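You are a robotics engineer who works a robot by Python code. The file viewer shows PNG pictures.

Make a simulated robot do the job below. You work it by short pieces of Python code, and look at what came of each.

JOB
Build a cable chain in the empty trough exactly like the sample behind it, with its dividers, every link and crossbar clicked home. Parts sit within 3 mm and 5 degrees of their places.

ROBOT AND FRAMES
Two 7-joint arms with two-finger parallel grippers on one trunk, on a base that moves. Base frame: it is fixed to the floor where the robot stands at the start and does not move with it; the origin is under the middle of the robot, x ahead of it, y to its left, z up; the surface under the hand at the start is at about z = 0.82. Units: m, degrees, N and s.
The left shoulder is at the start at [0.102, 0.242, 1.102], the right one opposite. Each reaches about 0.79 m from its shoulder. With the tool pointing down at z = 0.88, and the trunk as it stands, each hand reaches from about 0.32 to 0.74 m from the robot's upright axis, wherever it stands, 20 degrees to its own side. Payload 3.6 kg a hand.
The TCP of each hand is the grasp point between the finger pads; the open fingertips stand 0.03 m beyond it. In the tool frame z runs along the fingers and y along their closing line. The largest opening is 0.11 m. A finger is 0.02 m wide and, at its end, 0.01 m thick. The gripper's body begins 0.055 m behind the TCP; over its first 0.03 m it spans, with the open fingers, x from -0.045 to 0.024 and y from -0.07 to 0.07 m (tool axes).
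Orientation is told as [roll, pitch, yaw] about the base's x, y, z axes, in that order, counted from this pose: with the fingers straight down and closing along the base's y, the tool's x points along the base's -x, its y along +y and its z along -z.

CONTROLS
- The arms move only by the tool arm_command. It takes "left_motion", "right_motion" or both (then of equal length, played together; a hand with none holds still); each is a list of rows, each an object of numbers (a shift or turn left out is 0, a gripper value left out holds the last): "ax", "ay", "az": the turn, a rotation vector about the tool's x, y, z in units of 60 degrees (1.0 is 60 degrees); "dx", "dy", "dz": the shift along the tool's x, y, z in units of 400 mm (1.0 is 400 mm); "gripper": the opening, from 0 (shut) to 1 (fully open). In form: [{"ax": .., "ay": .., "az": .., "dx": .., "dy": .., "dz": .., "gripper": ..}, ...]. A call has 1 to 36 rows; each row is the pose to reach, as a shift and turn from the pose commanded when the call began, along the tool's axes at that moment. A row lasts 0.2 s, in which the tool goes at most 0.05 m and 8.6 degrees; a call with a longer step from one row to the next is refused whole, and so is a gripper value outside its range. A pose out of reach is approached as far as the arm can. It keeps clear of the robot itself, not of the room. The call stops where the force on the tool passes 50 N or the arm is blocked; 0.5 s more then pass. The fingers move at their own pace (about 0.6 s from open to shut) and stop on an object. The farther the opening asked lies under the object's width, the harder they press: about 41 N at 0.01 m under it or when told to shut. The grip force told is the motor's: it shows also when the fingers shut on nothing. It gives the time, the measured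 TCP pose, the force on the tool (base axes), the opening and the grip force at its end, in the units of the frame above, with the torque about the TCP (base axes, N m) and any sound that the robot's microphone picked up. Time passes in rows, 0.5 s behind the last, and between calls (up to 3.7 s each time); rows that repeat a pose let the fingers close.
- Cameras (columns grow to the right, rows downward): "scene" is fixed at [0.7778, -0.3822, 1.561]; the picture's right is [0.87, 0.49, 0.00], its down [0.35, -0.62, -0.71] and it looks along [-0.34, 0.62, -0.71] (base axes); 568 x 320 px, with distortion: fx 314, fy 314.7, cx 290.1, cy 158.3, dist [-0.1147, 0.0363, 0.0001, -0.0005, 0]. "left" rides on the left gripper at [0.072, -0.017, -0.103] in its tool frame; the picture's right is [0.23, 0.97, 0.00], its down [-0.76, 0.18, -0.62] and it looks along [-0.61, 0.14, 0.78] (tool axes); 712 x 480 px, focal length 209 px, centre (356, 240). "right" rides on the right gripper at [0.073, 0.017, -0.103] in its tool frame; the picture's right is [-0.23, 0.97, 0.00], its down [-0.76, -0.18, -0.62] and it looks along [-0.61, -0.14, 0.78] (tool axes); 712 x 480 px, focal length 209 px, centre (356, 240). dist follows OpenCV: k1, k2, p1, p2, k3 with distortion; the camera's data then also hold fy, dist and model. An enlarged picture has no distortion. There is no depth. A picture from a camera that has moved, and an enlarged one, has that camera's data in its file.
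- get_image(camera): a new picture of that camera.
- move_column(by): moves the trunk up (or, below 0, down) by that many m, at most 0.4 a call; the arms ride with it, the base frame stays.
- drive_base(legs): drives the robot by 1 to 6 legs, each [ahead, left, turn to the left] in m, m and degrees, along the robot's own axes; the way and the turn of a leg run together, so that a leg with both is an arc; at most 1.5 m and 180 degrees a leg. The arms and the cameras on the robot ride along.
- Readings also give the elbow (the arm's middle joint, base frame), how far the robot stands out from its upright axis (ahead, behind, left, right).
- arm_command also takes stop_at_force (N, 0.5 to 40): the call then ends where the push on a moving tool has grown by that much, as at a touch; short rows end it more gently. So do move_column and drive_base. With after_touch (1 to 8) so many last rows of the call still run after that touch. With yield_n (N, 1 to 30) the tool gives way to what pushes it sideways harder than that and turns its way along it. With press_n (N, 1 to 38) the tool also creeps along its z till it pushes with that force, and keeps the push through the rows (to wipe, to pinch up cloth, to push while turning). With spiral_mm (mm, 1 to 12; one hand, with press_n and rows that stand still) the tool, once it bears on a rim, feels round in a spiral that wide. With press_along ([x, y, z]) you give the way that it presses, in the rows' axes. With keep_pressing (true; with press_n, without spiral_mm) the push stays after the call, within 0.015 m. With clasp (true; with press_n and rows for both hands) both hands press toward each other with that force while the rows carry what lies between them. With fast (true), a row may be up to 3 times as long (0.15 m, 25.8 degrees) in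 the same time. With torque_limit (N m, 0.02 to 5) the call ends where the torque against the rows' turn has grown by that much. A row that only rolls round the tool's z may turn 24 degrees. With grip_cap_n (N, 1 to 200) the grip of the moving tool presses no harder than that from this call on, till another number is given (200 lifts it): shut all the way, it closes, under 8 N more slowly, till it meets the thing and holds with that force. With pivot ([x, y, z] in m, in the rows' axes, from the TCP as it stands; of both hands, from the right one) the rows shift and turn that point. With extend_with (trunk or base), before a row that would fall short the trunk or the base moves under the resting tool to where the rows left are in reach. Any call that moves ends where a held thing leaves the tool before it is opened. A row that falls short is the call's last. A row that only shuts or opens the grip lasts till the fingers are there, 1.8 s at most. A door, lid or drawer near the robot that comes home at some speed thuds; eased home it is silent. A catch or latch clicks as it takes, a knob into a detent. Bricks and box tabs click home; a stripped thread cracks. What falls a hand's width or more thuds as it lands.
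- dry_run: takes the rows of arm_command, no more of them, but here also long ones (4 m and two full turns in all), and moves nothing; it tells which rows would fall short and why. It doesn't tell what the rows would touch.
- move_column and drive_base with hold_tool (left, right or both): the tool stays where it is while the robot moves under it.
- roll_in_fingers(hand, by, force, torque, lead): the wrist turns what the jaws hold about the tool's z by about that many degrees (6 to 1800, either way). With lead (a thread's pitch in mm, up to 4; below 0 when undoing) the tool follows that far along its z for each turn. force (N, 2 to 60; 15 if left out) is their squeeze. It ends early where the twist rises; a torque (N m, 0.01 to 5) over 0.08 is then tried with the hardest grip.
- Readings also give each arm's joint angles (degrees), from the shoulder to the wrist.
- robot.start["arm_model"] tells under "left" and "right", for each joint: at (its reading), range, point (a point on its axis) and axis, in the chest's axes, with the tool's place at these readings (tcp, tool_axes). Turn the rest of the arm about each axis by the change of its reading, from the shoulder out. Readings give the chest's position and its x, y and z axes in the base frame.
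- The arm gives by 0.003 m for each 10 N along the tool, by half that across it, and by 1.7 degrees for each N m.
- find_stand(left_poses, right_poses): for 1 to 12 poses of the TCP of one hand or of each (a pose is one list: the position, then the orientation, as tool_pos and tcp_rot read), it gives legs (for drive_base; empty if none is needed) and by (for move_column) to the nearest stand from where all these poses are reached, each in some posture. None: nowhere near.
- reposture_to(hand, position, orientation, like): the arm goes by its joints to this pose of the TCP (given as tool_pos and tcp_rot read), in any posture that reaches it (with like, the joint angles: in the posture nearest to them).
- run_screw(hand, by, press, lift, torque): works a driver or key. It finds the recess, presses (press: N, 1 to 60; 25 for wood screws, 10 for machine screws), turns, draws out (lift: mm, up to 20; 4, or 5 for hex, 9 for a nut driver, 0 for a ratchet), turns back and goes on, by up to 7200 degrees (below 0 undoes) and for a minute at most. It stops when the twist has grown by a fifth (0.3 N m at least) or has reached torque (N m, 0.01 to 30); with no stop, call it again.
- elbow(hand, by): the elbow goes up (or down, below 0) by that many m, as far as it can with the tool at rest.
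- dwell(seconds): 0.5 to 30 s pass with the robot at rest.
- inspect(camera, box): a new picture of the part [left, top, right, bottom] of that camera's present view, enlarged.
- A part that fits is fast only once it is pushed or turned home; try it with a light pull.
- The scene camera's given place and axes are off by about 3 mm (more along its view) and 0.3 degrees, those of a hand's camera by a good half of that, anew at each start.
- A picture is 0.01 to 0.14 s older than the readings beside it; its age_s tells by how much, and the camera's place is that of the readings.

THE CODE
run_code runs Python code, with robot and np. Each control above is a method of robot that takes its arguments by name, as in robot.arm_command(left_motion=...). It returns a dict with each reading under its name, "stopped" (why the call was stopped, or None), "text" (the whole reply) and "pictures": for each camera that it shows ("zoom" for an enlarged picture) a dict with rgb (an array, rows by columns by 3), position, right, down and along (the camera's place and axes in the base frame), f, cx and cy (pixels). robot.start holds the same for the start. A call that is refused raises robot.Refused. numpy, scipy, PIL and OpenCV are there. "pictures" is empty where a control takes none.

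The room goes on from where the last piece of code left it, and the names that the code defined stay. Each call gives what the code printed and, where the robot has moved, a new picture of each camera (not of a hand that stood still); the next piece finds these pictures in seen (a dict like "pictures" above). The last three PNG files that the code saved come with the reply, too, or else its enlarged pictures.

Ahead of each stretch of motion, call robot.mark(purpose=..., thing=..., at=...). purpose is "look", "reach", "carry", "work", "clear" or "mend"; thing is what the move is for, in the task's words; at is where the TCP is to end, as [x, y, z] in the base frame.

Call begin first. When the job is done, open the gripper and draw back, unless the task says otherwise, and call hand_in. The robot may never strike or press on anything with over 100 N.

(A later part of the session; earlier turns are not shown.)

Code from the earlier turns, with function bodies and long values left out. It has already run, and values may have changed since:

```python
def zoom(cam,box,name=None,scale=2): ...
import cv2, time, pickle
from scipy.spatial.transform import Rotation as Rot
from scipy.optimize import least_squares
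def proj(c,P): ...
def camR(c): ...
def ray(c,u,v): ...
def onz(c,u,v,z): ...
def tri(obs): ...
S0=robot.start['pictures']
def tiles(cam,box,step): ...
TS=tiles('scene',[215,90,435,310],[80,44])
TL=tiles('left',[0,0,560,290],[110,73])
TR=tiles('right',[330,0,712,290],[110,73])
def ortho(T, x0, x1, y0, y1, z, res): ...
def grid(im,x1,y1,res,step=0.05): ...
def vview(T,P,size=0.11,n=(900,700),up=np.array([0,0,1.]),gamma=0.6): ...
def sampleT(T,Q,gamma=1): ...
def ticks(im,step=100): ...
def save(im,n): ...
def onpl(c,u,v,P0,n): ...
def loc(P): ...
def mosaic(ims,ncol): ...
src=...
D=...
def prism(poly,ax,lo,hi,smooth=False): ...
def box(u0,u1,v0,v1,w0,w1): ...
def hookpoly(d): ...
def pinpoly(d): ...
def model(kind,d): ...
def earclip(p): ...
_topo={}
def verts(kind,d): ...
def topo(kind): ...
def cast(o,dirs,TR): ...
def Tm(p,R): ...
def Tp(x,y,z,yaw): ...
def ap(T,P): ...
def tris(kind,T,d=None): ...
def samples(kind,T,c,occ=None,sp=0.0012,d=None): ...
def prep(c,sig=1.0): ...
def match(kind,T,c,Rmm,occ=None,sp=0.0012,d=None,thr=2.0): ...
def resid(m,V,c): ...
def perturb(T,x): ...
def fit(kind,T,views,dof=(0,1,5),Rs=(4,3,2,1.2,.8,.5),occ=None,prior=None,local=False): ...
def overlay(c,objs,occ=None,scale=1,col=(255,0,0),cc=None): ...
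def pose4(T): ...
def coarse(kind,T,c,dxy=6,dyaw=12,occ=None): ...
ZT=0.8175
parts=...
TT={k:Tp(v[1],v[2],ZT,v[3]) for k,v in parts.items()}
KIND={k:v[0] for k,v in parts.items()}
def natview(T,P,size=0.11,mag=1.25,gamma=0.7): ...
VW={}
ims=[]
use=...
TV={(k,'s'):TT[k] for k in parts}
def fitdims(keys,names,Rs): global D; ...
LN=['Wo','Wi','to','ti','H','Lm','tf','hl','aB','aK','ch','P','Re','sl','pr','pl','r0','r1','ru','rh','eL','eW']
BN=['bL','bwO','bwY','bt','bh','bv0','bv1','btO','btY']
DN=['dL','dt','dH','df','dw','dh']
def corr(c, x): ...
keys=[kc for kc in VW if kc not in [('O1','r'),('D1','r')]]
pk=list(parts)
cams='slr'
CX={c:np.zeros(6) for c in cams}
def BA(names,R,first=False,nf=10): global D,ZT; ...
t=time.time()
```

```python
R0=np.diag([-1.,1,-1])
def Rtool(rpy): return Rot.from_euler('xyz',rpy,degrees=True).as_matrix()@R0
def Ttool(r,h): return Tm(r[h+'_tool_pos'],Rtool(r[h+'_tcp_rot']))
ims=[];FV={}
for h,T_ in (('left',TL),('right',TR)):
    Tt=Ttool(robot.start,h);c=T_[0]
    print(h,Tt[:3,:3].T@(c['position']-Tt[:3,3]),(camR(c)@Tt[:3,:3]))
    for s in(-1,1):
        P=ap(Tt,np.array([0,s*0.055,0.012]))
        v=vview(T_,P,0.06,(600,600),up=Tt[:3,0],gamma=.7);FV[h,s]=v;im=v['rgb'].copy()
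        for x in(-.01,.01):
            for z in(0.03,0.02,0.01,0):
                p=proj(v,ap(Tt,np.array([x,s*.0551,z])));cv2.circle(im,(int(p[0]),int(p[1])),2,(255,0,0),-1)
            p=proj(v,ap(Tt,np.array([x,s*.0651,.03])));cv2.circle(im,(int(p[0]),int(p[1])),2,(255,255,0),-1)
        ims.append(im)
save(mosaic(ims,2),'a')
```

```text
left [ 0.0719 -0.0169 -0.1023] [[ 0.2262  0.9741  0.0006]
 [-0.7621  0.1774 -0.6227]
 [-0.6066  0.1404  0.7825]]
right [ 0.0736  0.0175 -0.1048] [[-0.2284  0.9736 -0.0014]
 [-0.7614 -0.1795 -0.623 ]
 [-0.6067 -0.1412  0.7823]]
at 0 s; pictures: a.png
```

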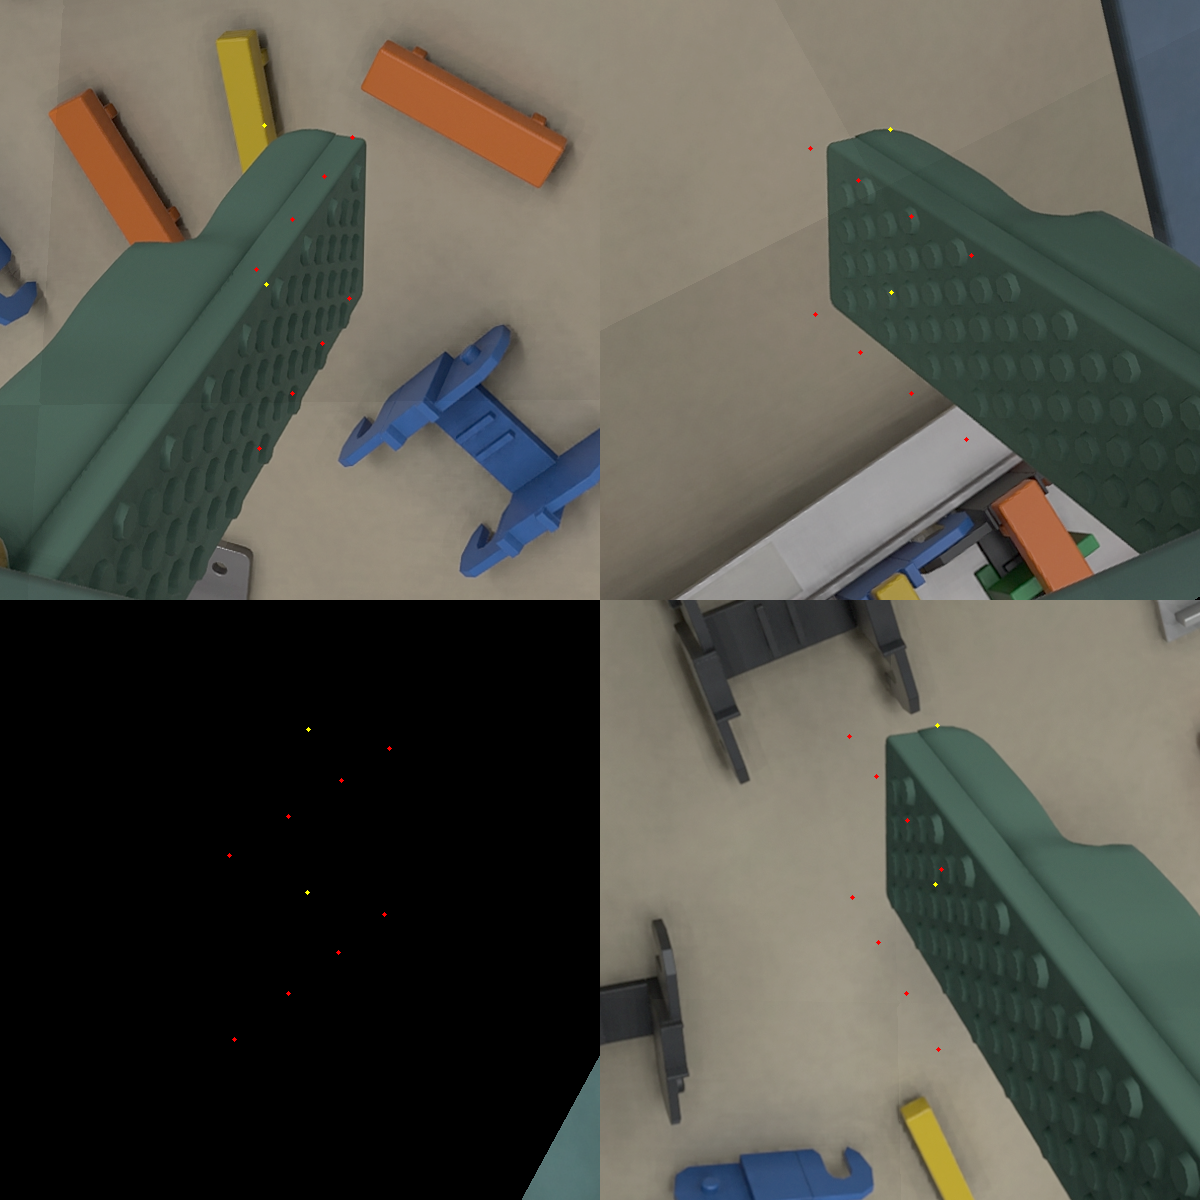

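```python
TR2=tiles('right',[180,190,330,300],[110,73])
ims=[]
for h,T_ in (('left',TL),('right',TR+TR2)):
    Tt=Ttool(robot.start,h)
    for s in(-1,1):
        P=ap(Tt,np.array([0,s*0.055+0.002,0.027]))
        v=vview(T_,P,0.028,(560,560),up=Tt[:3,0],gamma=.7);FV[h,s]=v
        ims.append(ticks(v['rgb'],40))
save(mosaic(ims,2),'a')
```

```text
at 0 s; pictures: a.png
```

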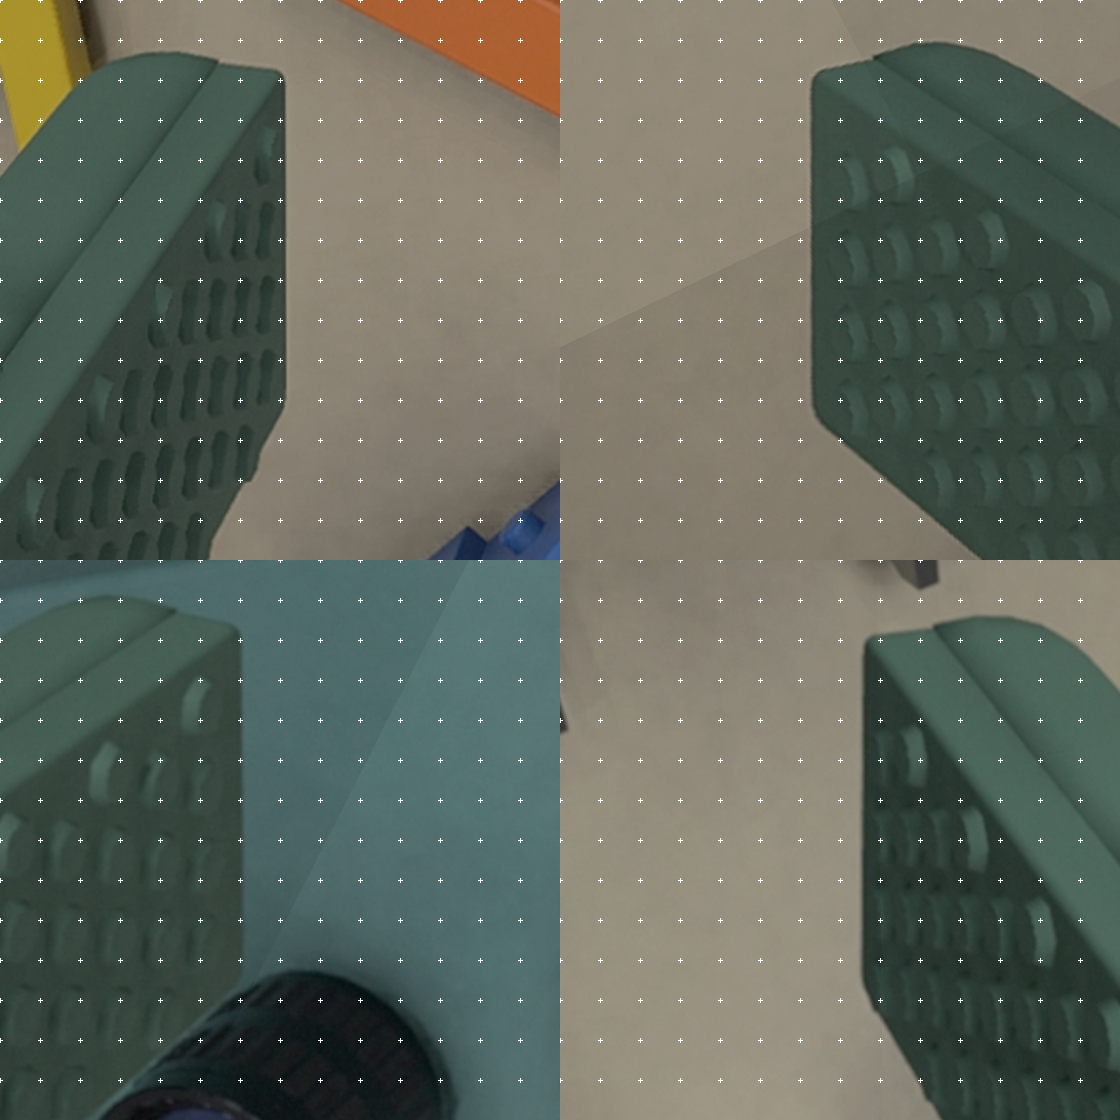

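```python
FC={('left',-1):[(286,71),(286,405)],('left',1):[(251,74),(253,415)],('right',-1):[(241,66),(241,417)],('right',1):[(304,76),(302,430)]}
def fres(h,cx,e,hw,zt):
    Tt=Ttool(robot.start,h);o=[]
    for s in(-1,1):
        c=corr(FV[h,s],cx)
        for sx,q in zip((1,-1),FC[h,s]):
            o+=list((proj(c,ap(Tt,np.array([sx*hw,s*(55.07+e),zt])/1000))-q)/20)
    return np.array(o)
for h in('left','right'):
    for e in (0,0.6):
        s=least_squares(lambda x:fres(h,np.r_[x[:3],CX[h[0]][3:]],e,x[3],30),[0,0,0,10]);print(h,e,s.x,np.abs(s.fun).max())
FP=np.array([0.3,9.5,30.])
def BA(names,R,nf=10):
    global D,ZT,FP
    ms={kc:match(KIND[kc[0]],TT[kc[0]],corr(VW[kc],CX[kc[1]]),R) for kc in keys}
    d0=dict(D);nn=len(names)
    def un(x):
        d=dict(d0);d.update({n:d0[n]+x[i] for i,n in enumerate(names)})
        cx={c:CX[c]+x[nn+6*i:][:6] for i,c in enumerate(cams)};z=x[nn+18]
        T={k:perturb(TT[k],[x[nn+19+3*i],x[nn+20+3*i],z,0,0,x[nn+21+3*i]]) for i,k in enumerate(pk)}
        return d,cx,z,T,FP+x[-3:]
    def f(x):
        d,cx,z,T,fp=un(x);Vk={k:verts(k,d) for k in 'KBEOYD'};o=[x[:nn]*.1]
        for c in cams:
            sg=np.array([3,3,3,.3,.3,.3])*(1 if c=='s' else .55);o.append(cx[c]/sg*.3)
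        o+=[fres(h,cx[h[0]],*fp)*3 for h in('left','right')]+[[(fp[0]-.3)/.5*.3,(fp[2]-30)/.7*.3]]
        for kc in keys:
            r=resid(ms[kc],ap(T[kc[0]],Vk[KIND[kc[0]]]),corr(VW[kc],cx[kc[1]]))*ms[kc]['w']
            s=R/4;r=np.sign(r)*s*np.sqrt(np.log1p((r/s)**2))
            o.append(r)
        return np.concatenate(o)
    s=least_squares(f,np.zeros(nn+22+3*len(pk)),max_nfev=nf,x_scale='jac')
    D,cx,z,T,FP=un(s.x);CX.update(cx);TT.update(T);ZT+=z/1000
    print(R,s.nfev,s.cost,np.median(np.abs(s.fun)).round(3),ZT,FP,CX,[fres(h,CX[h[0]],*FP).round(2) for h in('left','right')])
t=time.time()
for R in (1.5,1.0): BA(LN+BN+DN,R,nf=14)
print({n:round(float(v),2) for n,v in D.items()},time.time()-t)
```

```text
left 0 [ 0.4236 -1.414  -0.6816  9.5218] 0.061724294719573435
left 0.6 [-0.3552 -1.6146  0.7524  9.6256] 0.06172429592770214
right 0 [ 3.1332 -1.9834 -6.905   9.5775] 0.2957070885601638
right 0.6 [ 2.3682 -1.8127 -5.5104  9.6818] 0.2957071124086383
1.5 14 311.89547669992 0.088 0.8200139495594068 [ 0.951   9.7168 29.7689] {'s': array([ 2.7221, -5.7199,  4.7589,  0.1955,  0.0857,  0.1397]), 'l': array([-0.7322, -1.7654,  1.7032, -0.0541, -0.1225, -0.074 ]), 'r': array([ 1.8059, -1.7363, -4.3604,  0.0548, -0.1154, -0.0335])} [array([-0.06,  0.07, -0.04,  0.12,  0.06, -0.06,  0.03,  0.02]), array([-0.06,  0.1 ,  0.07,  0.23, -0.11, -0.1 , -0.07, -0.36])]
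1.0 14 154.49887713159387 0.075 0.8200635853186278 [ 0.9431  9.7163 29.7639] {'s': array([ 2.7635, -5.7439,  4.8196,  0.197 ,  0.0816,  0.1463]), 'l': array([-0.7174, -1.7361,  1.6665, -0.0649, -0.1261, -0.0712]), 'r': array([ 1.7652, -1.7369, -4.3731,  0.0511, -0.1316, -0.0264])} [array([-0.07,  0.06, -0.05,  0.11,  0.07, -0.06,  0.04,  0.03]), array([-0.05,  0.1 ,  0.08,  0.22, -0.11, -0.09, -0.08, -0.36])]
{'Wo': 27.95, 'Wi': 21.11, 'to': 3.1, 'ti': 3.14, 'H': 25.66, 'Lm': 9.95, 'tf': 3.5, 'hl': 2.95, 'aB': 5.66, 'aK': 7.73, 'ch': 1.16, 'P': 22.93, 'Re': 11.93, 'sl': 3.76, 'pr': 3.26, 'pl': 3.13, 'r0': 3.65, 'r1': 4.94, 'ru': 8.01, 'rh': 2.43, 'bL': 27.75, 'bwO': 6.74, 'bwY': 4.77, 'bt': 7.32, 'bh': 5.02, 'bv0': 16.59, 'bv1': 20.41, 'btO': 3.23, 'btY': 4.8, 'dL': 15.85, 'dt': 2.3, 'dH': 25.03, 'df': 5.15, 'dw': 7.89, 'dh': 3.84, 'eL': 39.31, 'eW': 20.94, 'tw0': 29.0, 'tw1': 31.0, 'th': 6.0} 93.6522490978241
at 0 s; pictures: none, as the robot has not moved
```

```python
HC={}
for h in('left','right'):
    R=Ttool(robot.start,h)[:3,:3];HC[h]=np.r_[R.T@CX[h[0]][:3],R.T@CX[h[0]][3:]]
print(HC)
D.update(btO=4.5,btY=3.0)
cl=natview(TL,[0.33,0.525,0.835],.12);cs=natview(TS,[0.33,0.525,0.835],.12)
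cl=corr(cl,CX['l']);cs=corr(cs,CX['s'])
TF=Tp(0.330,0.512,0.8235,108.5)
best=[]
for z in(0.822,0.824):
    T=coarse('F',Tp(0.330,0.512,z,108.5),cl,dxy=12,dyaw=3);T,info=fit('F',T,[cl,cs],dof=(0,1,2,5),Rs=(2.5,1.5,1,.6));print(pose4(T),info)
TF=T
a=overlay(cl,[('F',TF),('T',TF)]);b=overlay(cs,[('F',TF),('T',TF)],scale=2)
save(mosaic([cv2.resize(a,(700,700),interpolation=cv2.INTER_CUBIC),cv2.resize(b,(700,700))],2),'a')
```

```text
{'left': array([ 0.7204, -1.7348, -1.6665,  0.0651, -0.126 ,  0.0712]), 'right': array([-1.7698, -1.7324,  4.373 , -0.0509, -0.1316,  0.0265])}
[  0.3185   0.5136   0.824  109.0954] {'n': 690, 'inl': 541, 'med': 0.086}
[  0.3185   0.5136   0.824  109.0968] {'n': 690, 'inl': 540, 'med': 0.085}
at 0 s; pictures: a.png
```

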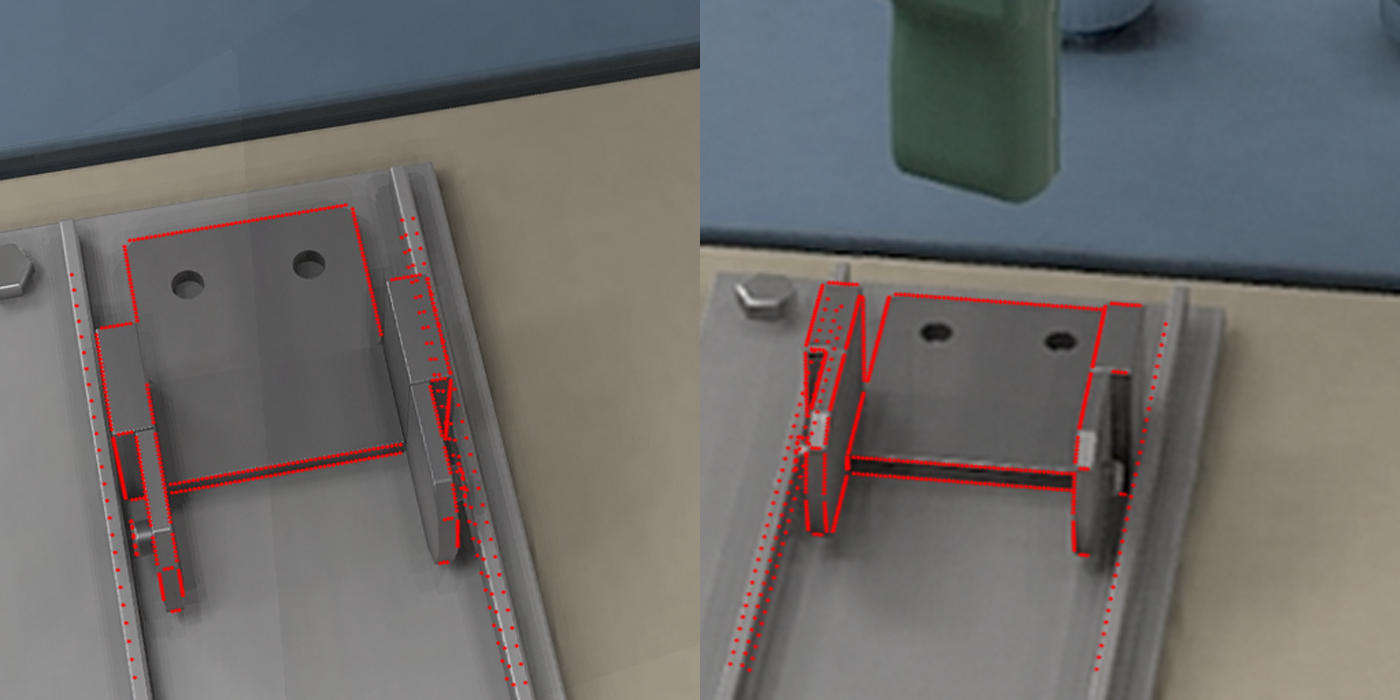

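```python
V=ap(TF,verts('F',D));E,Tr=topo('F');o=cl['position']
P=ap(TF,np.array([[0,-D['Wo'],D['H']],[0,D['Wo'],D['H']],[0,-D['Wi'],D['H']]])/1000)
e=TF[:3,0];dv=P-o;dist=np.linalg.norm(dv,axis=1);dv/=dist[:,None];nr=np.cross(dv,e);nr/=np.linalg.norm(nr,axis=1)[:,None]
for eps in(2e-5,-2e-5,5e-4,-5e-4):
    q=P+nr*eps-o;t_,n_=cast(o,q/np.linalg.norm(q,axis=1,keepdims=True),V[Tr]);print(eps,t_-dist,n_.round(2).tolist())
print(proj(cl,P),cl['rgb'].shape, len(V),Tr.max())
```

```text
2e-05 [inf -0.  0.] [[0.0, 0.0, 0.0], [0.0, -0.0, -1.0], [0.0, -0.0, -1.0]]
-2e-05 [-0.         inf  0.0002] [[0.0, 0.0, -1.0], [0.0, 0.0, 0.0], [0.94, 0.33, -0.0]]
0.0005 [    inf -0.      0.0001] [[0.0, 0.0, 0.0], [0.0, -0.0, -1.0], [0.0, -0.0, -1.0]]
-0.0005 [-0.0001     inf  0.0044] [[0.0, 0.0, -1.0], [0.0, 0.0, 0.0], [0.94, 0.33, -0.0]]
[[319.5326 236.7112]
 [ 75.4205 278.098 ]
 [290.0249 241.7139]] (511, 511, 3) 108 107
at 0 s; pictures: none, as the robot has not moved
```

```python
I,J,S,sil=samples('F',TF,cl,None,0.0008);V0=verts('F',D)*1000
from collections import Counter
for (i,j),n in Counter(zip(I,J)).items():
    if V0[i,1]<0: print(V0[i].round(1),V0[j].round(1),n)
```

```text
[-10.  -21.1   0. ] [-10.   21.1   0. ] 52
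[-10.  -21.1   3.5] [-10.   21.1   3.5] 52
[ 10.  -28.   25.7] [-10.  -28.   25.7] 24
[ 10.  -28.   25.7] [ 10.  -21.1  25.7] 8
[-10.  -28.   25.7] [-10. -28.   0.] 30
[-10.  -28.   25.7] [-10.  -21.1  25.7] 4
[-10.  -24.2  25.7] [-27.8 -24.2  25.7] 20
[-27.8 -24.2  25.7] [-33.  -24.2  21.9] 7
[-33.  -24.2  21.9] [-34.9 -24.2  12.8] 11
[-33.  -24.2  21.9] [-33.  -21.1  21.9] 3
[-33.  -24.2   3.8] [-33.  -21.1   3.8] 3
[-20.1 -27.4  14.5] [-21.3 -27.4  15.7] 2
[-21.3 -27.4  15.7] [-22.9 -27.4  16.1] 2
[-22.9 -27.4  16.1] [-24.6 -27.4  15.7] 2
[-24.6 -27.4  15.7] [-25.8 -27.4  14.5] 2
[-25.8 -27.4  14.5] [-26.2 -27.4  12.8] 2
[ 39.3 -20.9   3.5] [ 10.  -20.9   3.5] 35
[ 39.3 -20.9   3.5] [39.3 20.9  3.5] 52
at 0 s; pictures: none, as the robot has not moved
```

```python
D.update(tw0=30.,tw1=32.,th=8.)
tv=[]
for u in(-0.06,-0.17,-0.28,-0.36):
    P=ap(TF,np.array([u,0,0.004]))
    tv.append(corr(natview(TL,P,.11),CX['l']));tv.append(corr(natview(TS,P,.11),CX['s']))
tv.append(corr(natview(TR,ap(TF,np.array([-0.36,0,0.004])),.11),CX['r']))
TTr=TF.copy()
for R in(2.5,1.5,1,.6):
    ms=[(match('T',TTr,c,R,occ=tris('F',TF)),c) for c in tv];d0=dict(D)
    def f(x):
        d=dict(d0);d['tw0']+=x[0];d['tw1']+=x[1];d['th']+=x[2];V=ap(TTr@perturb(np.eye(4),[0,x[3],0,0,0,x[4]]),verts('T',d))
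        return np.concatenate([resid(m,V,c)*m['w'] for m,c in ms])
    s=least_squares(f,np.zeros(5),loss='cauchy',f_scale=R/4);x=s.x;D['tw0']+=x[0];D['tw1']+=x[1];D['th']+=x[2];TTr=TTr@perturb(np.eye(4),[0,x[3],0,0,0,x[4]])
    print(D['tw0'],D['tw1'],D['th'],pose4(TTr),np.median(np.abs(s.fun)))
print(np.linalg.inv(TTr)@TF)
# sample: triangulate orange bar from scene/right views
sv=[corr(natview(TS,[0.775,0.345,0.88],.16),CX['s']),corr(natview(TR,[0.775,0.345,0.88],.16),CX['r'])]
save(mosaic([cv2.resize(c['rgb'],(700,700),interpolation=cv2.INTER_CUBIC) for c in sv],2),'a');print([c['rgb'].shape for c in sv])
```

```text
30.40942017195336 32.04314874450033 2.0841733825971245 [  0.3184   0.5136   0.824  109.1315] 0.4569643148073912
30.644841910193442 31.858817924650094 2.4987234980978386 [  0.3187   0.5137   0.824  109.0941] 0.1569606206247876
30.612074270136407 31.929774138612235 1.561588199119719 [  0.3187   0.5137   0.824  109.0698] 0.18586416031996805
30.024638186412663 32.13108669190202 -0.23377747707532603 [  0.3189   0.5138   0.824  109.0847] 0.0982239863398624
[[ 1.     -0.0002  0.     -0.    ]
 [ 0.0002  1.      0.      0.0004]
 [ 0.      0.      1.      0.    ]
 [ 0.      0.      0.      1.    ]]
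[(396, 396, 3), (368, 368, 3)]
at 0 s; pictures: a.png
```

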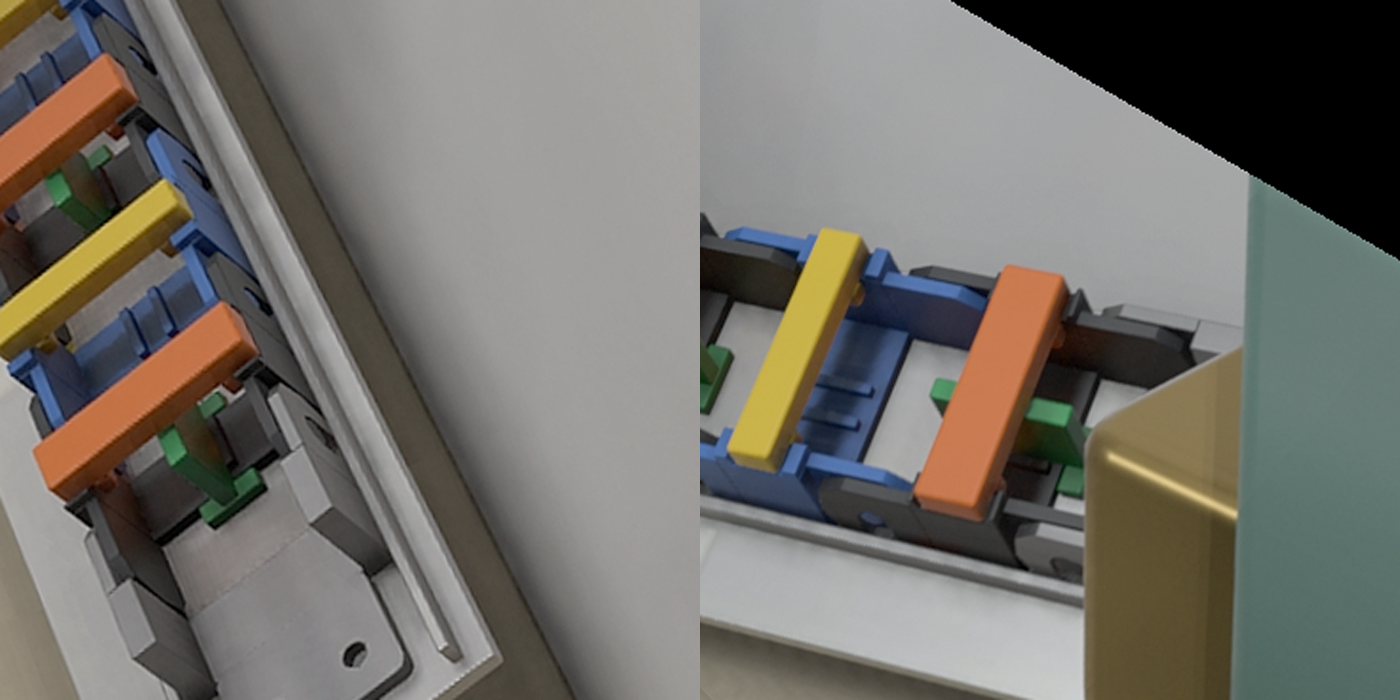

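```python
D.update(tw0=30.,tw1=32.,th=6.)
A=np.array([(34,452),(55,487),(226,303),(247,338)])/700*396;B=np.array([(216,496),(281,506),(304,266),(365,275)])/700*368
Q=np.array([tri([(sv[0],*a),(sv[1],*b)])[0] for a,b in zip(A,B)]);print(Q)
ev=(Q[0]+Q[1]-Q[2]-Q[3]);ev/=np.linalg.norm(ev);eu=TF[:3,0].copy();ev-=eu*(ev@eu);ev/=np.linalg.norm(ev);ew=np.cross(eu,ev)
Rs_=np.c_[eu,ev,ew];print(Rs_)
TO=Tm(Q.mean(0)-ew*(D['bh']+D['bt'])/1000,Rs_)
TO,info=fit('O',TO,sv,dof=range(6),Rs=(2,1.2,.8));print(info)
sh=lambda u,v,w:Tm(np.array([u,v,w])/1000,np.eye(3))
TK7=TO@sh(0,0,-(D['H']-D['bh']))
def chain(T7,dz=0):
    o=[('E',T7@sh(-46,0,0))]
    for i in range(7):
        T=T7@sh(46*i,0,0);o+=[('KB'[i%2],T),('OY'[i%2],T@sh(0,0,D['H']-D['bh']+dz))]
        if i%2==0:o.append(('D',T))
    o.append(('F',T7@sh(46*7,0,0)));return o
ch=chain(TK7);allt=[tris(k,T) for k,T in ch]
res=[]
for i,(k,T) in enumerate(ch):
    P=T[:3,3];vv=[corr(natview(TS,P+[0,0,.01],.11),CX['s'])]
    cr=corr(natview(TR,P+[0,0,.01],.11),CX['r'])
    if (cr['rgb'].sum(2)>0).mean()>.7 and k!='E': vv.append(cr)
    occ=np.concatenate([t for j,t in enumerate(allt) if j!=i and np.linalg.norm(ch[j][1][:3,3]-P)<.06])
    try:
        T2,info=fit(k,T,vv,dof=(0,1,2) if len(vv)>1 else (0,1),Rs=(2,1.2,.8),occ=occ,local=True)
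        print(k,len(vv),((np.linalg.inv(TK7)@T2)[:3,3]*1000).round(1),info)
    except Exception as e: print(k,e)
```

```text
[[0.7042 0.3123 0.8828]
 [0.7097 0.2994 0.8838]
 [0.7475 0.3283 0.9142]
 [0.7525 0.3155 0.915 ]]
[[-0.3272 -0.7805 -0.5327]
 [ 0.945  -0.2702 -0.1844]
 [ 0.     -0.5637  0.826 ]]
{'n': 388, 'inl': 322, 'med': 0.08}
E 1 [-45.7   0.4  -0. ] {'n': 505, 'inl': 260, 'med': 0.194}
K 2 [-0.4  0.1 -0.2] {'n': 787, 'inl': 320, 'med': 0.251}
O 2 [-0.  -0.  20.7] {'n': 326, 'inl': 287, 'med': 0.078}
D 2 [-0.5 -0.1 -0.4] {'n': 230, 'inl': 128, 'med': 0.177}
B 2 [45.6 -0.1 -1.4] {'n': 844, 'inl': 438, 'med': 0.226}
Y 2 [46.1 -0.2 19.6] {'n': 294, 'inl': 257, 'med': 0.062}
K 2 [91.7 -0.2 -2.1] {'n': 678, 'inl': 291, 'med': 0.283}
O 2 [92.1 -0.3 18.6] {'n': 305, 'inl': 270, 'med': 0.071}
D 2 [91.6 -0.4 -2.5] {'n': 159, 'inl': 116, 'med': 0.13}
B 2 [139.6  -0.4  -3.4] {'n': 811, 'inl': 310, 'med': 0.362}
Y 2 [138.3  -0.5  17.5] {'n': 317, 'inl': 266, 'med': 0.088}
K 1 [182.5  -1.8   0. ] {'n': 324, 'inl': 99, 'med': 0.416}
O 1 [183.6  -2.   20.6] {'n': 178, 'inl': 36, 'med': 0.458}
D 1 [178.7  -2.2   0. ] {'n': 49, 'inl': 30, 'med': 0.168}
B 1 [230.7  -0.9  -0. ] {'n': 364, 'inl': 73, 'med': 0.684}
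Y 1 [233.2  -2.1  20.6] {'n': 180, 'inl': 104, 'med': 0.121}
K 1 [276.8  -0.2  -0. ] {'n': 283, 'inl': 73, 'med': 0.445}
O 1 [278.1  -2.1  20.6] {'n': 183, 'inl': 57, 'med': 0.158}
D 1 [275.8  -1.7  -0. ] {'n': 55, 'inl': 16, 'med': 0.37}
F 1 [323.5  -0.9  -0. ] {'n': 292, 'inl': 81, 'med': 0.382}
at 0 s; pictures: none, as the robot has not moved
```

```python
zg1=zoom('scene',[255,0,355,100],'a',1.6)
zg2=zoom('scene',[140,95,250,190],'b',1.6)
zg3=zoom('right',[120,90,420,330],'c',1.4)
print(zg1['f'],zg2['f'],zg3['f'])
```

```text
955.5 1026.9 417.5
at 0 s; pictures: a.png, b.png, c.png
```

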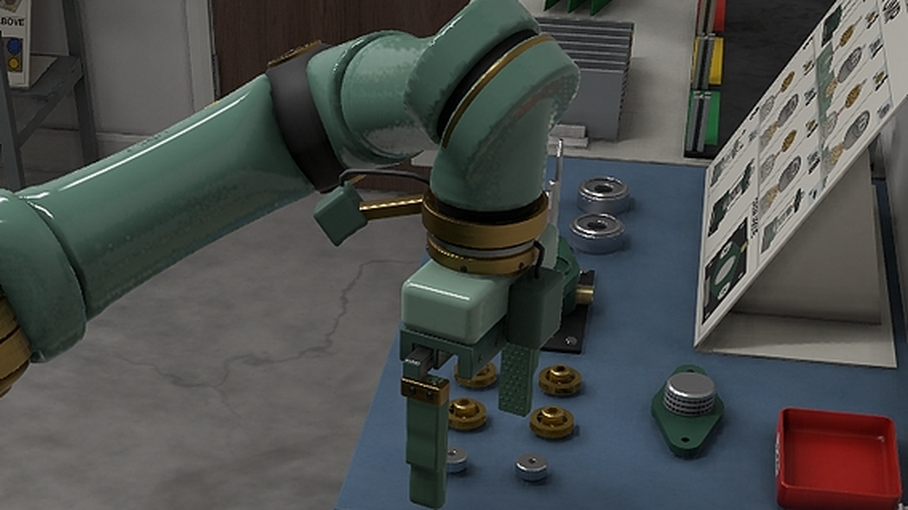

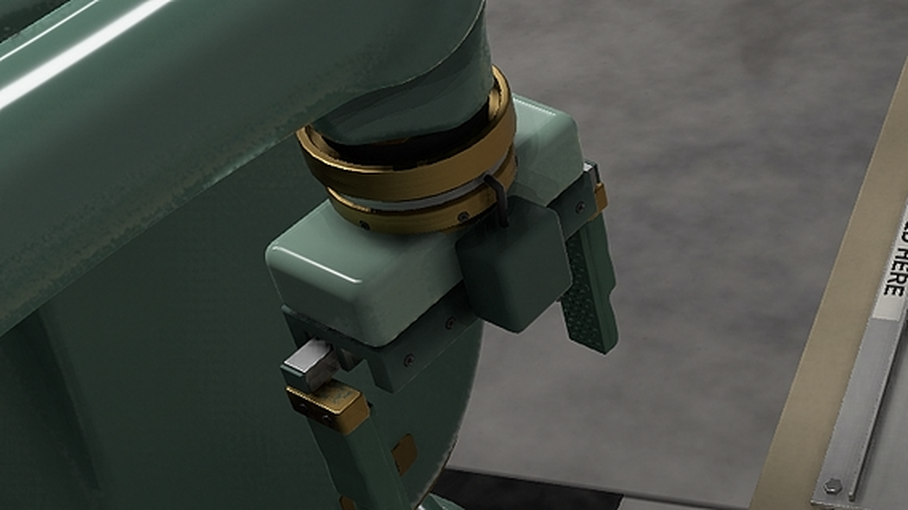

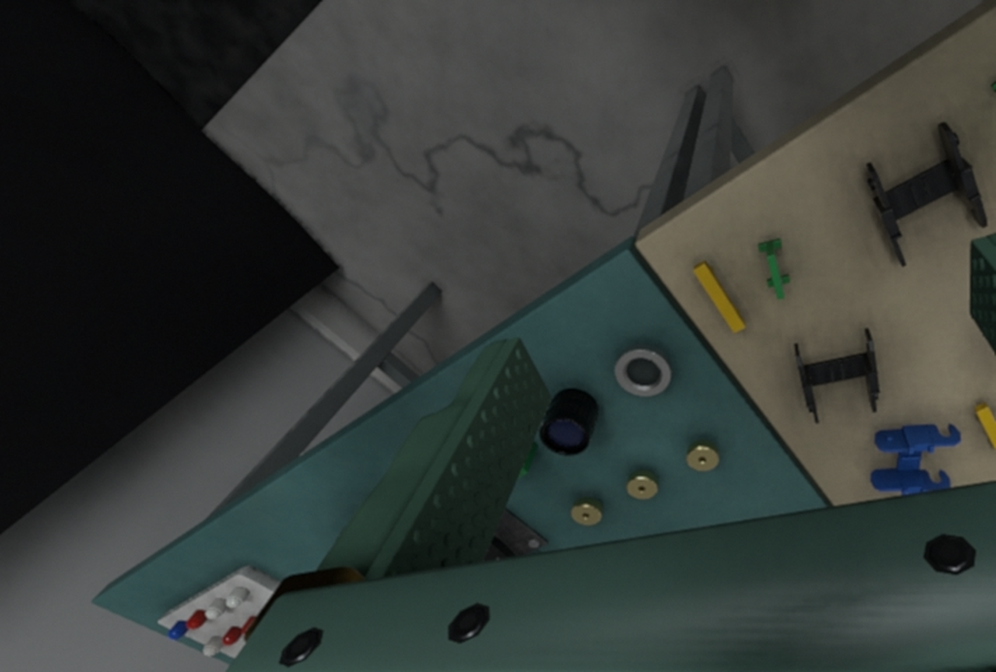

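```python
CH=109.09
TF=Tp(0.3186,0.5137,0.8240,CH)
def slot(i): return TF@sh(-46*i,0,0)
wrap=lambda a:(a+180)%360-180
def tab(p): return np.array([p[0]*np.cos(np.radians(CH-90))+p[1]*np.sin(np.radians(CH-90)),p[0]*np.cos(np.radians(CH))+p[1]*np.sin(np.radians(CH))])
for k in TT: print(k,pose4(TT[k]),tab(TT[k][:3,3]))
for i in range(1,9): print(i,pose4(slot(i)),tab(slot(i)[:3,3]))
def P6(T,flip=False,z=0.865):
    p=pose4(T);return [float(p[0]),float(p[1]),z,0,0,float(wrap(p[3]+(0 if flip else 180)))]
for k in list(TT):
    o=[]
    for h in('left','right'):
        r=robot.find_stand(**{h+'_poses':[P6(TT[k])]})
        o.append(r['text'][:110])
    print(k,o)
```

```text
KA [  0.5025   0.4106   0.8201 172.2497] [0.6092 0.2237]
BA [  0.6157   0.2855   0.8201 -39.7015] [0.6752 0.0684]
BB [ 0.5854  0.0898  0.8201 38.0255] [ 0.5826 -0.1066]
BC [ 0.6927 -0.0079  0.8201 80.6014] [ 0.652 -0.234]
KB [ 0.4706  0.0087  0.8201 16.1878] [ 0.4476 -0.1457]
KC [   0.5942   -0.06      0.8201 -179.0937] [ 0.5419 -0.251 ]
KD [ 0.8151  0.0478  0.8201 84.628 ] [ 0.786  -0.2214]
E [  0.7051   0.1651   0.8201 -95.1547] [ 0.7204 -0.0746]
O1 [  0.6029   0.4252   0.8201 -27.1357] [0.7089 0.2047]
O2 [  0.5077   0.2729   0.8201 -23.4958] [0.569  0.0918]
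O3 [  0.5437   0.1678   0.8201 -58.968 ] [ 0.5687 -0.0192]
O4 [ 0.8227  0.1499  0.8201 42.9254] [ 0.8264 -0.1274]
Y1 [  0.5202   0.2122   0.8201 -79.7305] [0.5609 0.0304]
Y2 [  0.6775   0.058    0.8201 -69.7732] [ 0.6592 -0.1667]
Y3 [  0.5102  -0.1322   0.8201 -73.526 ] [ 0.4389 -0.2917]
D1 [  0.5821   0.3582   0.8201 -22.2611] [0.6672 0.1481]
D2 [ 0.4282  0.0668  0.8201 37.9543] [ 0.4264 -0.0769]
D3 [ 0.497  -0.0906  0.8201  1.7058] [ 0.44   -0.2482]
D4 [ 0.7932  0.2041  0.8201 19.7195] [ 0.8163 -0.0665]
1 [  0.3336   0.4702   0.824  109.09  ] [0.4691 0.3353]
2 [  0.3487   0.4268   0.824  109.09  ] [0.4691 0.2893]
3 [  0.3637   0.3833   0.824  109.09  ] [0.4691 0.2433]
4 [  0.3788   0.3398   0.824  109.09  ] [0.4691 0.1973]
5 [  0.3938   0.2963   0.824  109.09  ] [0.4691 0.1513]
6 [  0.4089   0.2529   0.824  109.09  ] [0.4691 0.1053]
7 [  0.4239   0.2094   0.824  109.09  ] [0.4691 0.0593]
8 [  0.439    0.1659   0.824  109.09  ] [0.4691 0.0133]
KA ['legs: []\nby: 0.0', 'legs: [[0.075, 0.3, 0.0]]\nby: 0.0']
BA ['legs: []\nby: -0.1', 'legs: [[0.15, 0.225, 0.0]]\nby: 0.0']
BB ['legs: []\nby: -0.1', 'legs: [[0.075, 0.075, 0.0]]\nby: 0.0']
BC ['legs: [[0.15, -0.075, 0.0]]\nby: 0.0', 'legs: [[0.15, 0.075, 0.0]]\nby: 0.0']
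KB ['legs: []\nby: 0.0', 'legs: []\nby: 0.0']
KC ['legs: [[0.075, -0.075, 0.0]]\nby: 0.0', 'legs: [[0.075, 0.0, 0.0]]\nby: 0.0']
KD ['legs: [[0.15, -0.075, 0.0], [0.0, 0.0, -15.0]]\nby: -0.1', 'legs: [[0.15, 0.075, 0.0], [0.0, 0.0, 30.0]]\nby: 0.0']
E ['legs: [[0.15, 0.0, 0.0]]\nby: 0.0', 'legs: [[0.15, 0.15, 0.0], [0.0, 0.0, 15.0]]\nby: 0.0']
O1 ['legs: [[0.075, 0.0, 0.0]]\nby: 0.0', 'legs: [[0.075, 0.225, 0.0], [0.0, 0.0, 30.0]]\nby: 0.0']
O2 ['legs: []\nby: 0.0', 'legs: [[0.15, 0.15, 0.0]]\nby: 0.0']
O3 ['legs: []\nby: 0.0', 'legs: [[0.075, 0.075, 0.0]]\nby: -0.1']
O4 ['legs: [[0.15, -0.075, 0.0], [0.0, 0.0, -15.0]]\nby: -0.1', 'legs: [[0.15, 0.225, 0.0], [0.0, 0.0, 30.0]]\nby: 0.0']
Y1 ['legs: []\nby: 0.0', 'legs: [[0.075, 0.15, 0.0]]\nby: 0.0']
Y2 ['legs: [[0.15, 0.0, 0.0]]\nby: 0.0', 'legs: [[0.15, 0.075, 0.0]]\nby: 0.0']
Y3 ['legs: [[0.0, -0.15, 0.0]]\nby: 0.0', 'legs: []\nby: 0.0']
D1 ['legs: []\nby: -0.1', 'legs: [[0.15, 0.225, 0.0], [0.0, 0.0, 15.0]]\nby: 0.0']
D2 ['legs: []\nby: 0.0', 'legs: []\nby: 0.0']
D3 ['legs: [[0.0, -0.075, 0.0]]\nby: 0.0', 'legs: []\nby: 0.0']
D4 ['legs: [[0.225, 0.0, 0.0]]\nby: 0.0', 'legs: [[0.15, 0.15, 0.0], [0.0, 0.0, 30.0]]\nby: 0.0']
at 0 s; pictures: scene
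```

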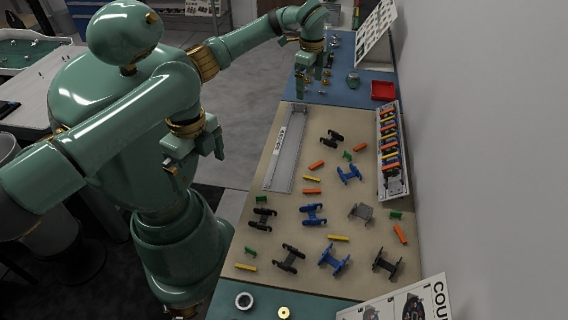

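```python
zb=zoom('scene',[90,130,290,320],None)
zr=zoom('right',[250,0,450,60],None)
im=cv2.resize(zb['rgb'],None,fx=2,fy=2,interpolation=cv2.INTER_CUBIC);im=(255*(im/255.)**.6).astype(np.uint8)
for z in np.arange(0.1,1.11,.1):
    for x in(-.1,0,.1,.2,.3):
        p=proj(corr(zb,CX['s']),[x,0,z])*2;cv2.circle(im,(int(p[0]),int(p[1])),2,(255,255,0) if x==0 else (255,0,0),-1)
    p=proj(zb,[0.3,0,z])*2;cv2.putText(im,'%.1f'%z,(int(p[0])+4,int(p[1])),0,.4,(255,255,255))
save(im,'a')
im=(255*(zr['rgb']/255.)**.6).astype(np.uint8);save(im,'b')
for uv in[(300,22),(330,27),(360,24),(400,8)]:
    print([onz(S0['right'],*uv,z).round(3) for z in(0.0,0.2,0.4,.6)])
print(robot.start['text'][:100])
```

```text
[array([ 0.116, -0.259,  0.   ]), array([ 0.151, -0.228,  0.2  ]), array([ 0.186, -0.198,  0.4  ]), array([ 0.221, -0.168,  0.6  ])]
[array([ 0.157, -0.145,  0.   ]), array([ 0.185, -0.134,  0.2  ]), array([ 0.214, -0.122,  0.4  ]), array([ 0.242, -0.11 ,  0.6  ])]
[array([ 0.176, -0.024,  0.   ]), array([ 0.202, -0.033,  0.2  ]), array([ 0.227, -0.041,  0.4  ]), array([ 0.252, -0.05 ,  0.6  ])]
[array([0.169, 0.138, 0.   ]), array([0.195, 0.103, 0.2  ]), array([0.222, 0.067, 0.4  ]), array([0.248, 0.032, 0.6  ])]
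clock: 0.0
left_tool_pos: [0.4279, 0.3616, 1.0729]
left_tcp_rot: [0.0, 0.0, 0.1]
left_contact_force:
at 0 s; pictures: a.png, b.png
```

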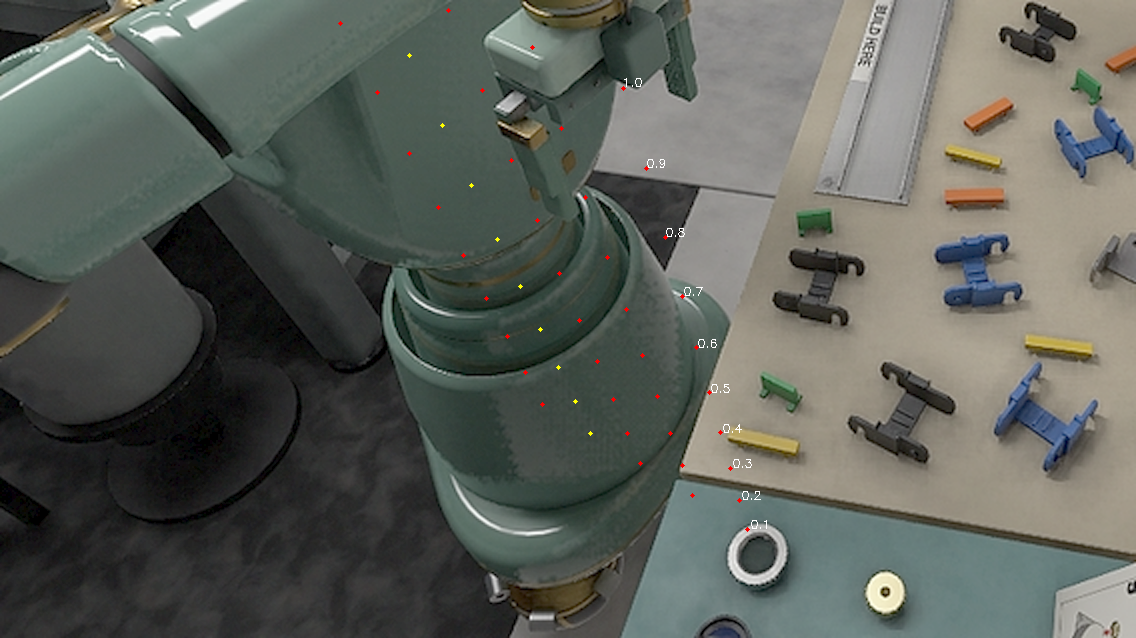

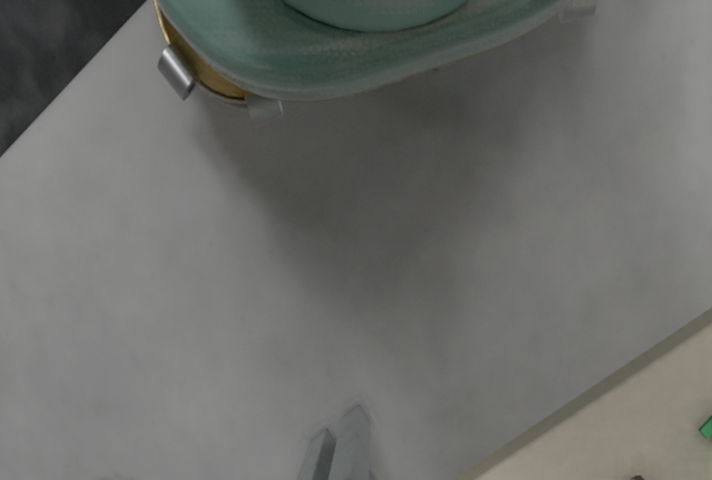

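```python
AM=robot.start['arm_model']
def skew(a): return np.array([[0,-a[2],a[1]],[a[2],0,-a[0]],[-a[1],a[0],0]])
_AM={h:dict(at=np.array(AM[h]['at']),rg=np.array(AM[h]['range']),p=np.array(AM[h]['point']),a=np.array([np.array(a)/np.linalg.norm(a) for a in AM[h]['axis']]),T=Tm(AM[h]['tcp'],Rot.from_matrix(np.array(AM[h]['tool_axes']).T).as_matrix())) for h in AM}
def fk(h,q):
    m=_AM[h];R=np.eye(3);t=np.zeros(3);ps=[];ax=[]
    for i in range(7):
        ps.append(R@m['p'][i]+t);ax.append(R@m['a'][i])
        K=skew(m['a'][i]);th=np.radians(q[i]-m['at'][i]);Ri=np.eye(3)+np.sin(th)*K+(1-np.cos(th))*K@K
        t=R@(m['p'][i]-Ri@m['p'][i])+t;R=R@Ri
    return Tm(t,R)@m['T'],np.array(ps),np.array(ax)
def ik(h,Tc,q0,it=60):
    q=np.array(q0,float);rg=_AM[h]['rg'];mid=rg.mean(1);hw=(rg[:,1]-rg[:,0])/2
    for _ in range(it):
        T,ps,ax=fk(h,q);e=np.r_[Tc[:3,3]-T[:3,3],0.2*Rot.from_matrix(Tc[:3,:3]@T[:3,:3].T).as_rotvec()]
        J=np.r_[np.cross(ax,T[:3,3]-ps).T,0.2*ax.T];Jp=J.T@np.linalg.inv(J@J.T+1e-4*np.eye(6))
        g=-((q-mid)/hw)**5*.15
        dq=Jp@e+(np.eye(7)-np.linalg.pinv(J)@J)@g;n=np.abs(dq).max()
        q=np.clip(q+np.degrees(dq*min(1,.25/(n+1e-9))),rg[:,0],rg[:,1])
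    return q,np.linalg.norm(e),np.minimum(q-rg[:,0],rg[:,1]-q).min(),ps
def chestT(r): return Tm(r['chest position'],Rot.from_matrix(np.array(r['chest axes']).T).as_matrix())
C0=chestT(robot.start)
for h in AM: print(C0@_AM[h]['T'])
def tool(p,psi): return Tm(p,Rtool([0,0,psi]))
a0=np.radians(CH-90);eX=np.array([np.cos(a0),np.sin(a0),0]);eY=np.array([-np.sin(a0),np.cos(a0),0])
def standT(X,Y,hd): return Tp(*(X*eX+Y*eY)[:2],0,hd)@Tp(0.0015,-0.0012,0,0)@C0
def chk(h,C,p,psi):
    q=_AM[h]['at'].copy() if h=='right' else np.array([110,40,-80,100,95,-115,100.])
    hd=np.degrees(np.arctan2(C[1,0],C[0,0]))
    q[6]=(100+(psi-hd)) if h=='left' else (-134-(psi-hd));q[6]=np.clip(q[6],-170,170)
    q,e,m,ps=ik(h,np.linalg.inv(C)@tool(p,psi),q);return q,e,m,ap(C,ps)
for X,Y,hd in[(0.13,0.05,19),(0.14,0.06,28)]:
    C=standT(X,Y,hd);print('stand',X,Y,hd)
    for h,ks in(('left',[1,2,3,5,7,'KA','BA','O1','O3','BB']),('right',[3,5,8,'KB','KC','KD','E','O4','D4','Y3','D2'])):
        for k in ks:
            T=slot(k) if isinstance(k,int) else TT[k];psi=pose4(T)[3]-180
            if k in('KC',):psi+=360
            if str(k)[0] in 'OYD': psi=(psi+71+90)%180-90-71
            q,e,m,ps=chk(h,C,[*T[:2,3],0.862],psi);print(h,k,round(psi),q.round(0),round(e*1000,1),round(m))
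```

```text
[[-1.     -0.0009  0.0052  0.4217]
 [-0.0009  1.     -0.0003  0.3607]
 [-0.0052 -0.0003 -1.      1.0747]
 [ 0.      0.      0.      1.    ]]
[[-1.     -0.0002  0.0047  0.3952]
 [-0.0002  1.     -0.0002 -0.093 ]
 [-0.0047 -0.0002 -1.      1.104 ]
 [ 0.      0.      0.      1.    ]]
stand 0.13 0.05 19
left 1 -71 [  84.   77.  -83.  143.  112. -105.    9.] 0.0 1
left 2 -71 [  91.   67.  -89.  144.  112. -106.   21.] 0.9 0
left 3 -71 [  95.   55.  -94.  143.  112. -105.   32.] 0.0 1
left 5 -71 [ 100.   33.  -99.  136.  112. -102.   45.] 0.0 8
left 7 -71 [ 102.   14.  -99.  124.  114. -100.   52.] 0.0 20
left KA -8 [  96.   43.  -91.  112.  116. -105.   75.] 0.0 32
left BA -220 [  90.   11.  -80.   80.  115. -116. -133.] 0.0 34
left O1 -27 [  94.   30.  -85.   84.  117. -109.   42.] 0.0 47
left O3 -59 [  97.    2.  -92.   92.  117. -106.   46.] 0.0 25
left BB -142 [  93.  -16.  -88.   68.  115. -111.  -42.] 0.0 7
right 3 -71 [ 105.  -23. -101.   79. -114.   94.  -15.] 14.1 0
right 5 -71 [ 110.   -9. -104.  102. -112.   88.   -6.] 0.0 14
right 8 -71 [ 112.   16. -108.  127. -118.   86.   -5.] 0.0 17
right KB -164 [ 105.   54. -106.  144. -131.   98.   67.] 22.0 0
right KC 1 [ 105.   70. -103.  127. -126.   97. -133.] 0.0 17
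right KD -95 [ 104.   29. -104.   56. -111.   95.  -68.] 0.0 43
right E -275 [ 103.   23. -100.   77. -117.   97.  139.] 0.0 33
right O4 -137 [ 101.    4. -103.   23. -110.  100.  -37.] 0.0 21
right D4 -160 [ 101.   -2. -103.   23. -110.  100.   -7.] 0.0 21
right Y3 -74 [  82.   92.  -82.  144. -131.   98.  -63.] 11.0 0
right D2 -142 [ 110.   34. -110.  144. -128.   92.   66.] 14.2 0
stand 0.14 0.06 28
left 1 -71 [  93.   60.  -91.  138.  113. -106.   13.] 0.0 6
left 2 -71 [  97.   50.  -95.  138.  113. -105.   22.] 0.0 6
left 3 -71 [  99.   40.  -97.  136.  113. -103.   30.] 0.0 8
left 5 -71 [ 102.   20.  -99.  128.  114. -100.   41.] 0.0 16
left 7 -71 [ 101.    2.  -98.  116.  116. -101.   46.] 0.0 25
left KA -8 [  97.   28.  -92.  104.  117. -105.   73.] 0.0 40
left BA -220 [  89.   -5.  -79.   67.  112. -118. -139.] 0.0 18
left O1 -27 [  94.   14.  -84.   73.  116. -111.   39.] 0.0 37
left O3 -59 [  95.  -12.  -91.   81.  117. -109.   41.] 0.0 11
left BB -142 [  92.  -23.  -87.   54.  113. -111.  -49.] 84.0 0
right 3 -71 [ 109.  -13. -103.   94. -112.   89.   -2.] 0.0 10
right 5 -71 [ 112.    2. -106.  115. -114.   86.    6.] 0.0 25
right 8 -71 [ 111.   28. -109.  139. -124.   89.    4.] 0.0 5
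right KB -164 [  94.   76.  -98.  144. -139.  104.   62.] 92.3 0
right KC 1 [  85.   90.  -84.  136. -128.   98. -137.] 0.0 8
right KD -95 [ 105.   50. -102.   75. -115.   95.  -62.] 0.0 45
right E -275 [ 101.   42.  -95.   94. -123.  100.  145.] 0.0 27
right O4 -137 [ 104.   33. -104.   59. -111.   95.  -18.] 0.0 43
right D4 -160 [ 105.   27. -104.   60. -111.   95.   13.] 0.0 43
right Y3 -74 [  67.  116.  -78.  144. -124.   79.  -62.] 49.5 0
right D2 -142 [ 107.   50. -110.  144. -135.   98.   68.] 92.2 0
at 0 s; pictures: none, as the robot has not moved
```

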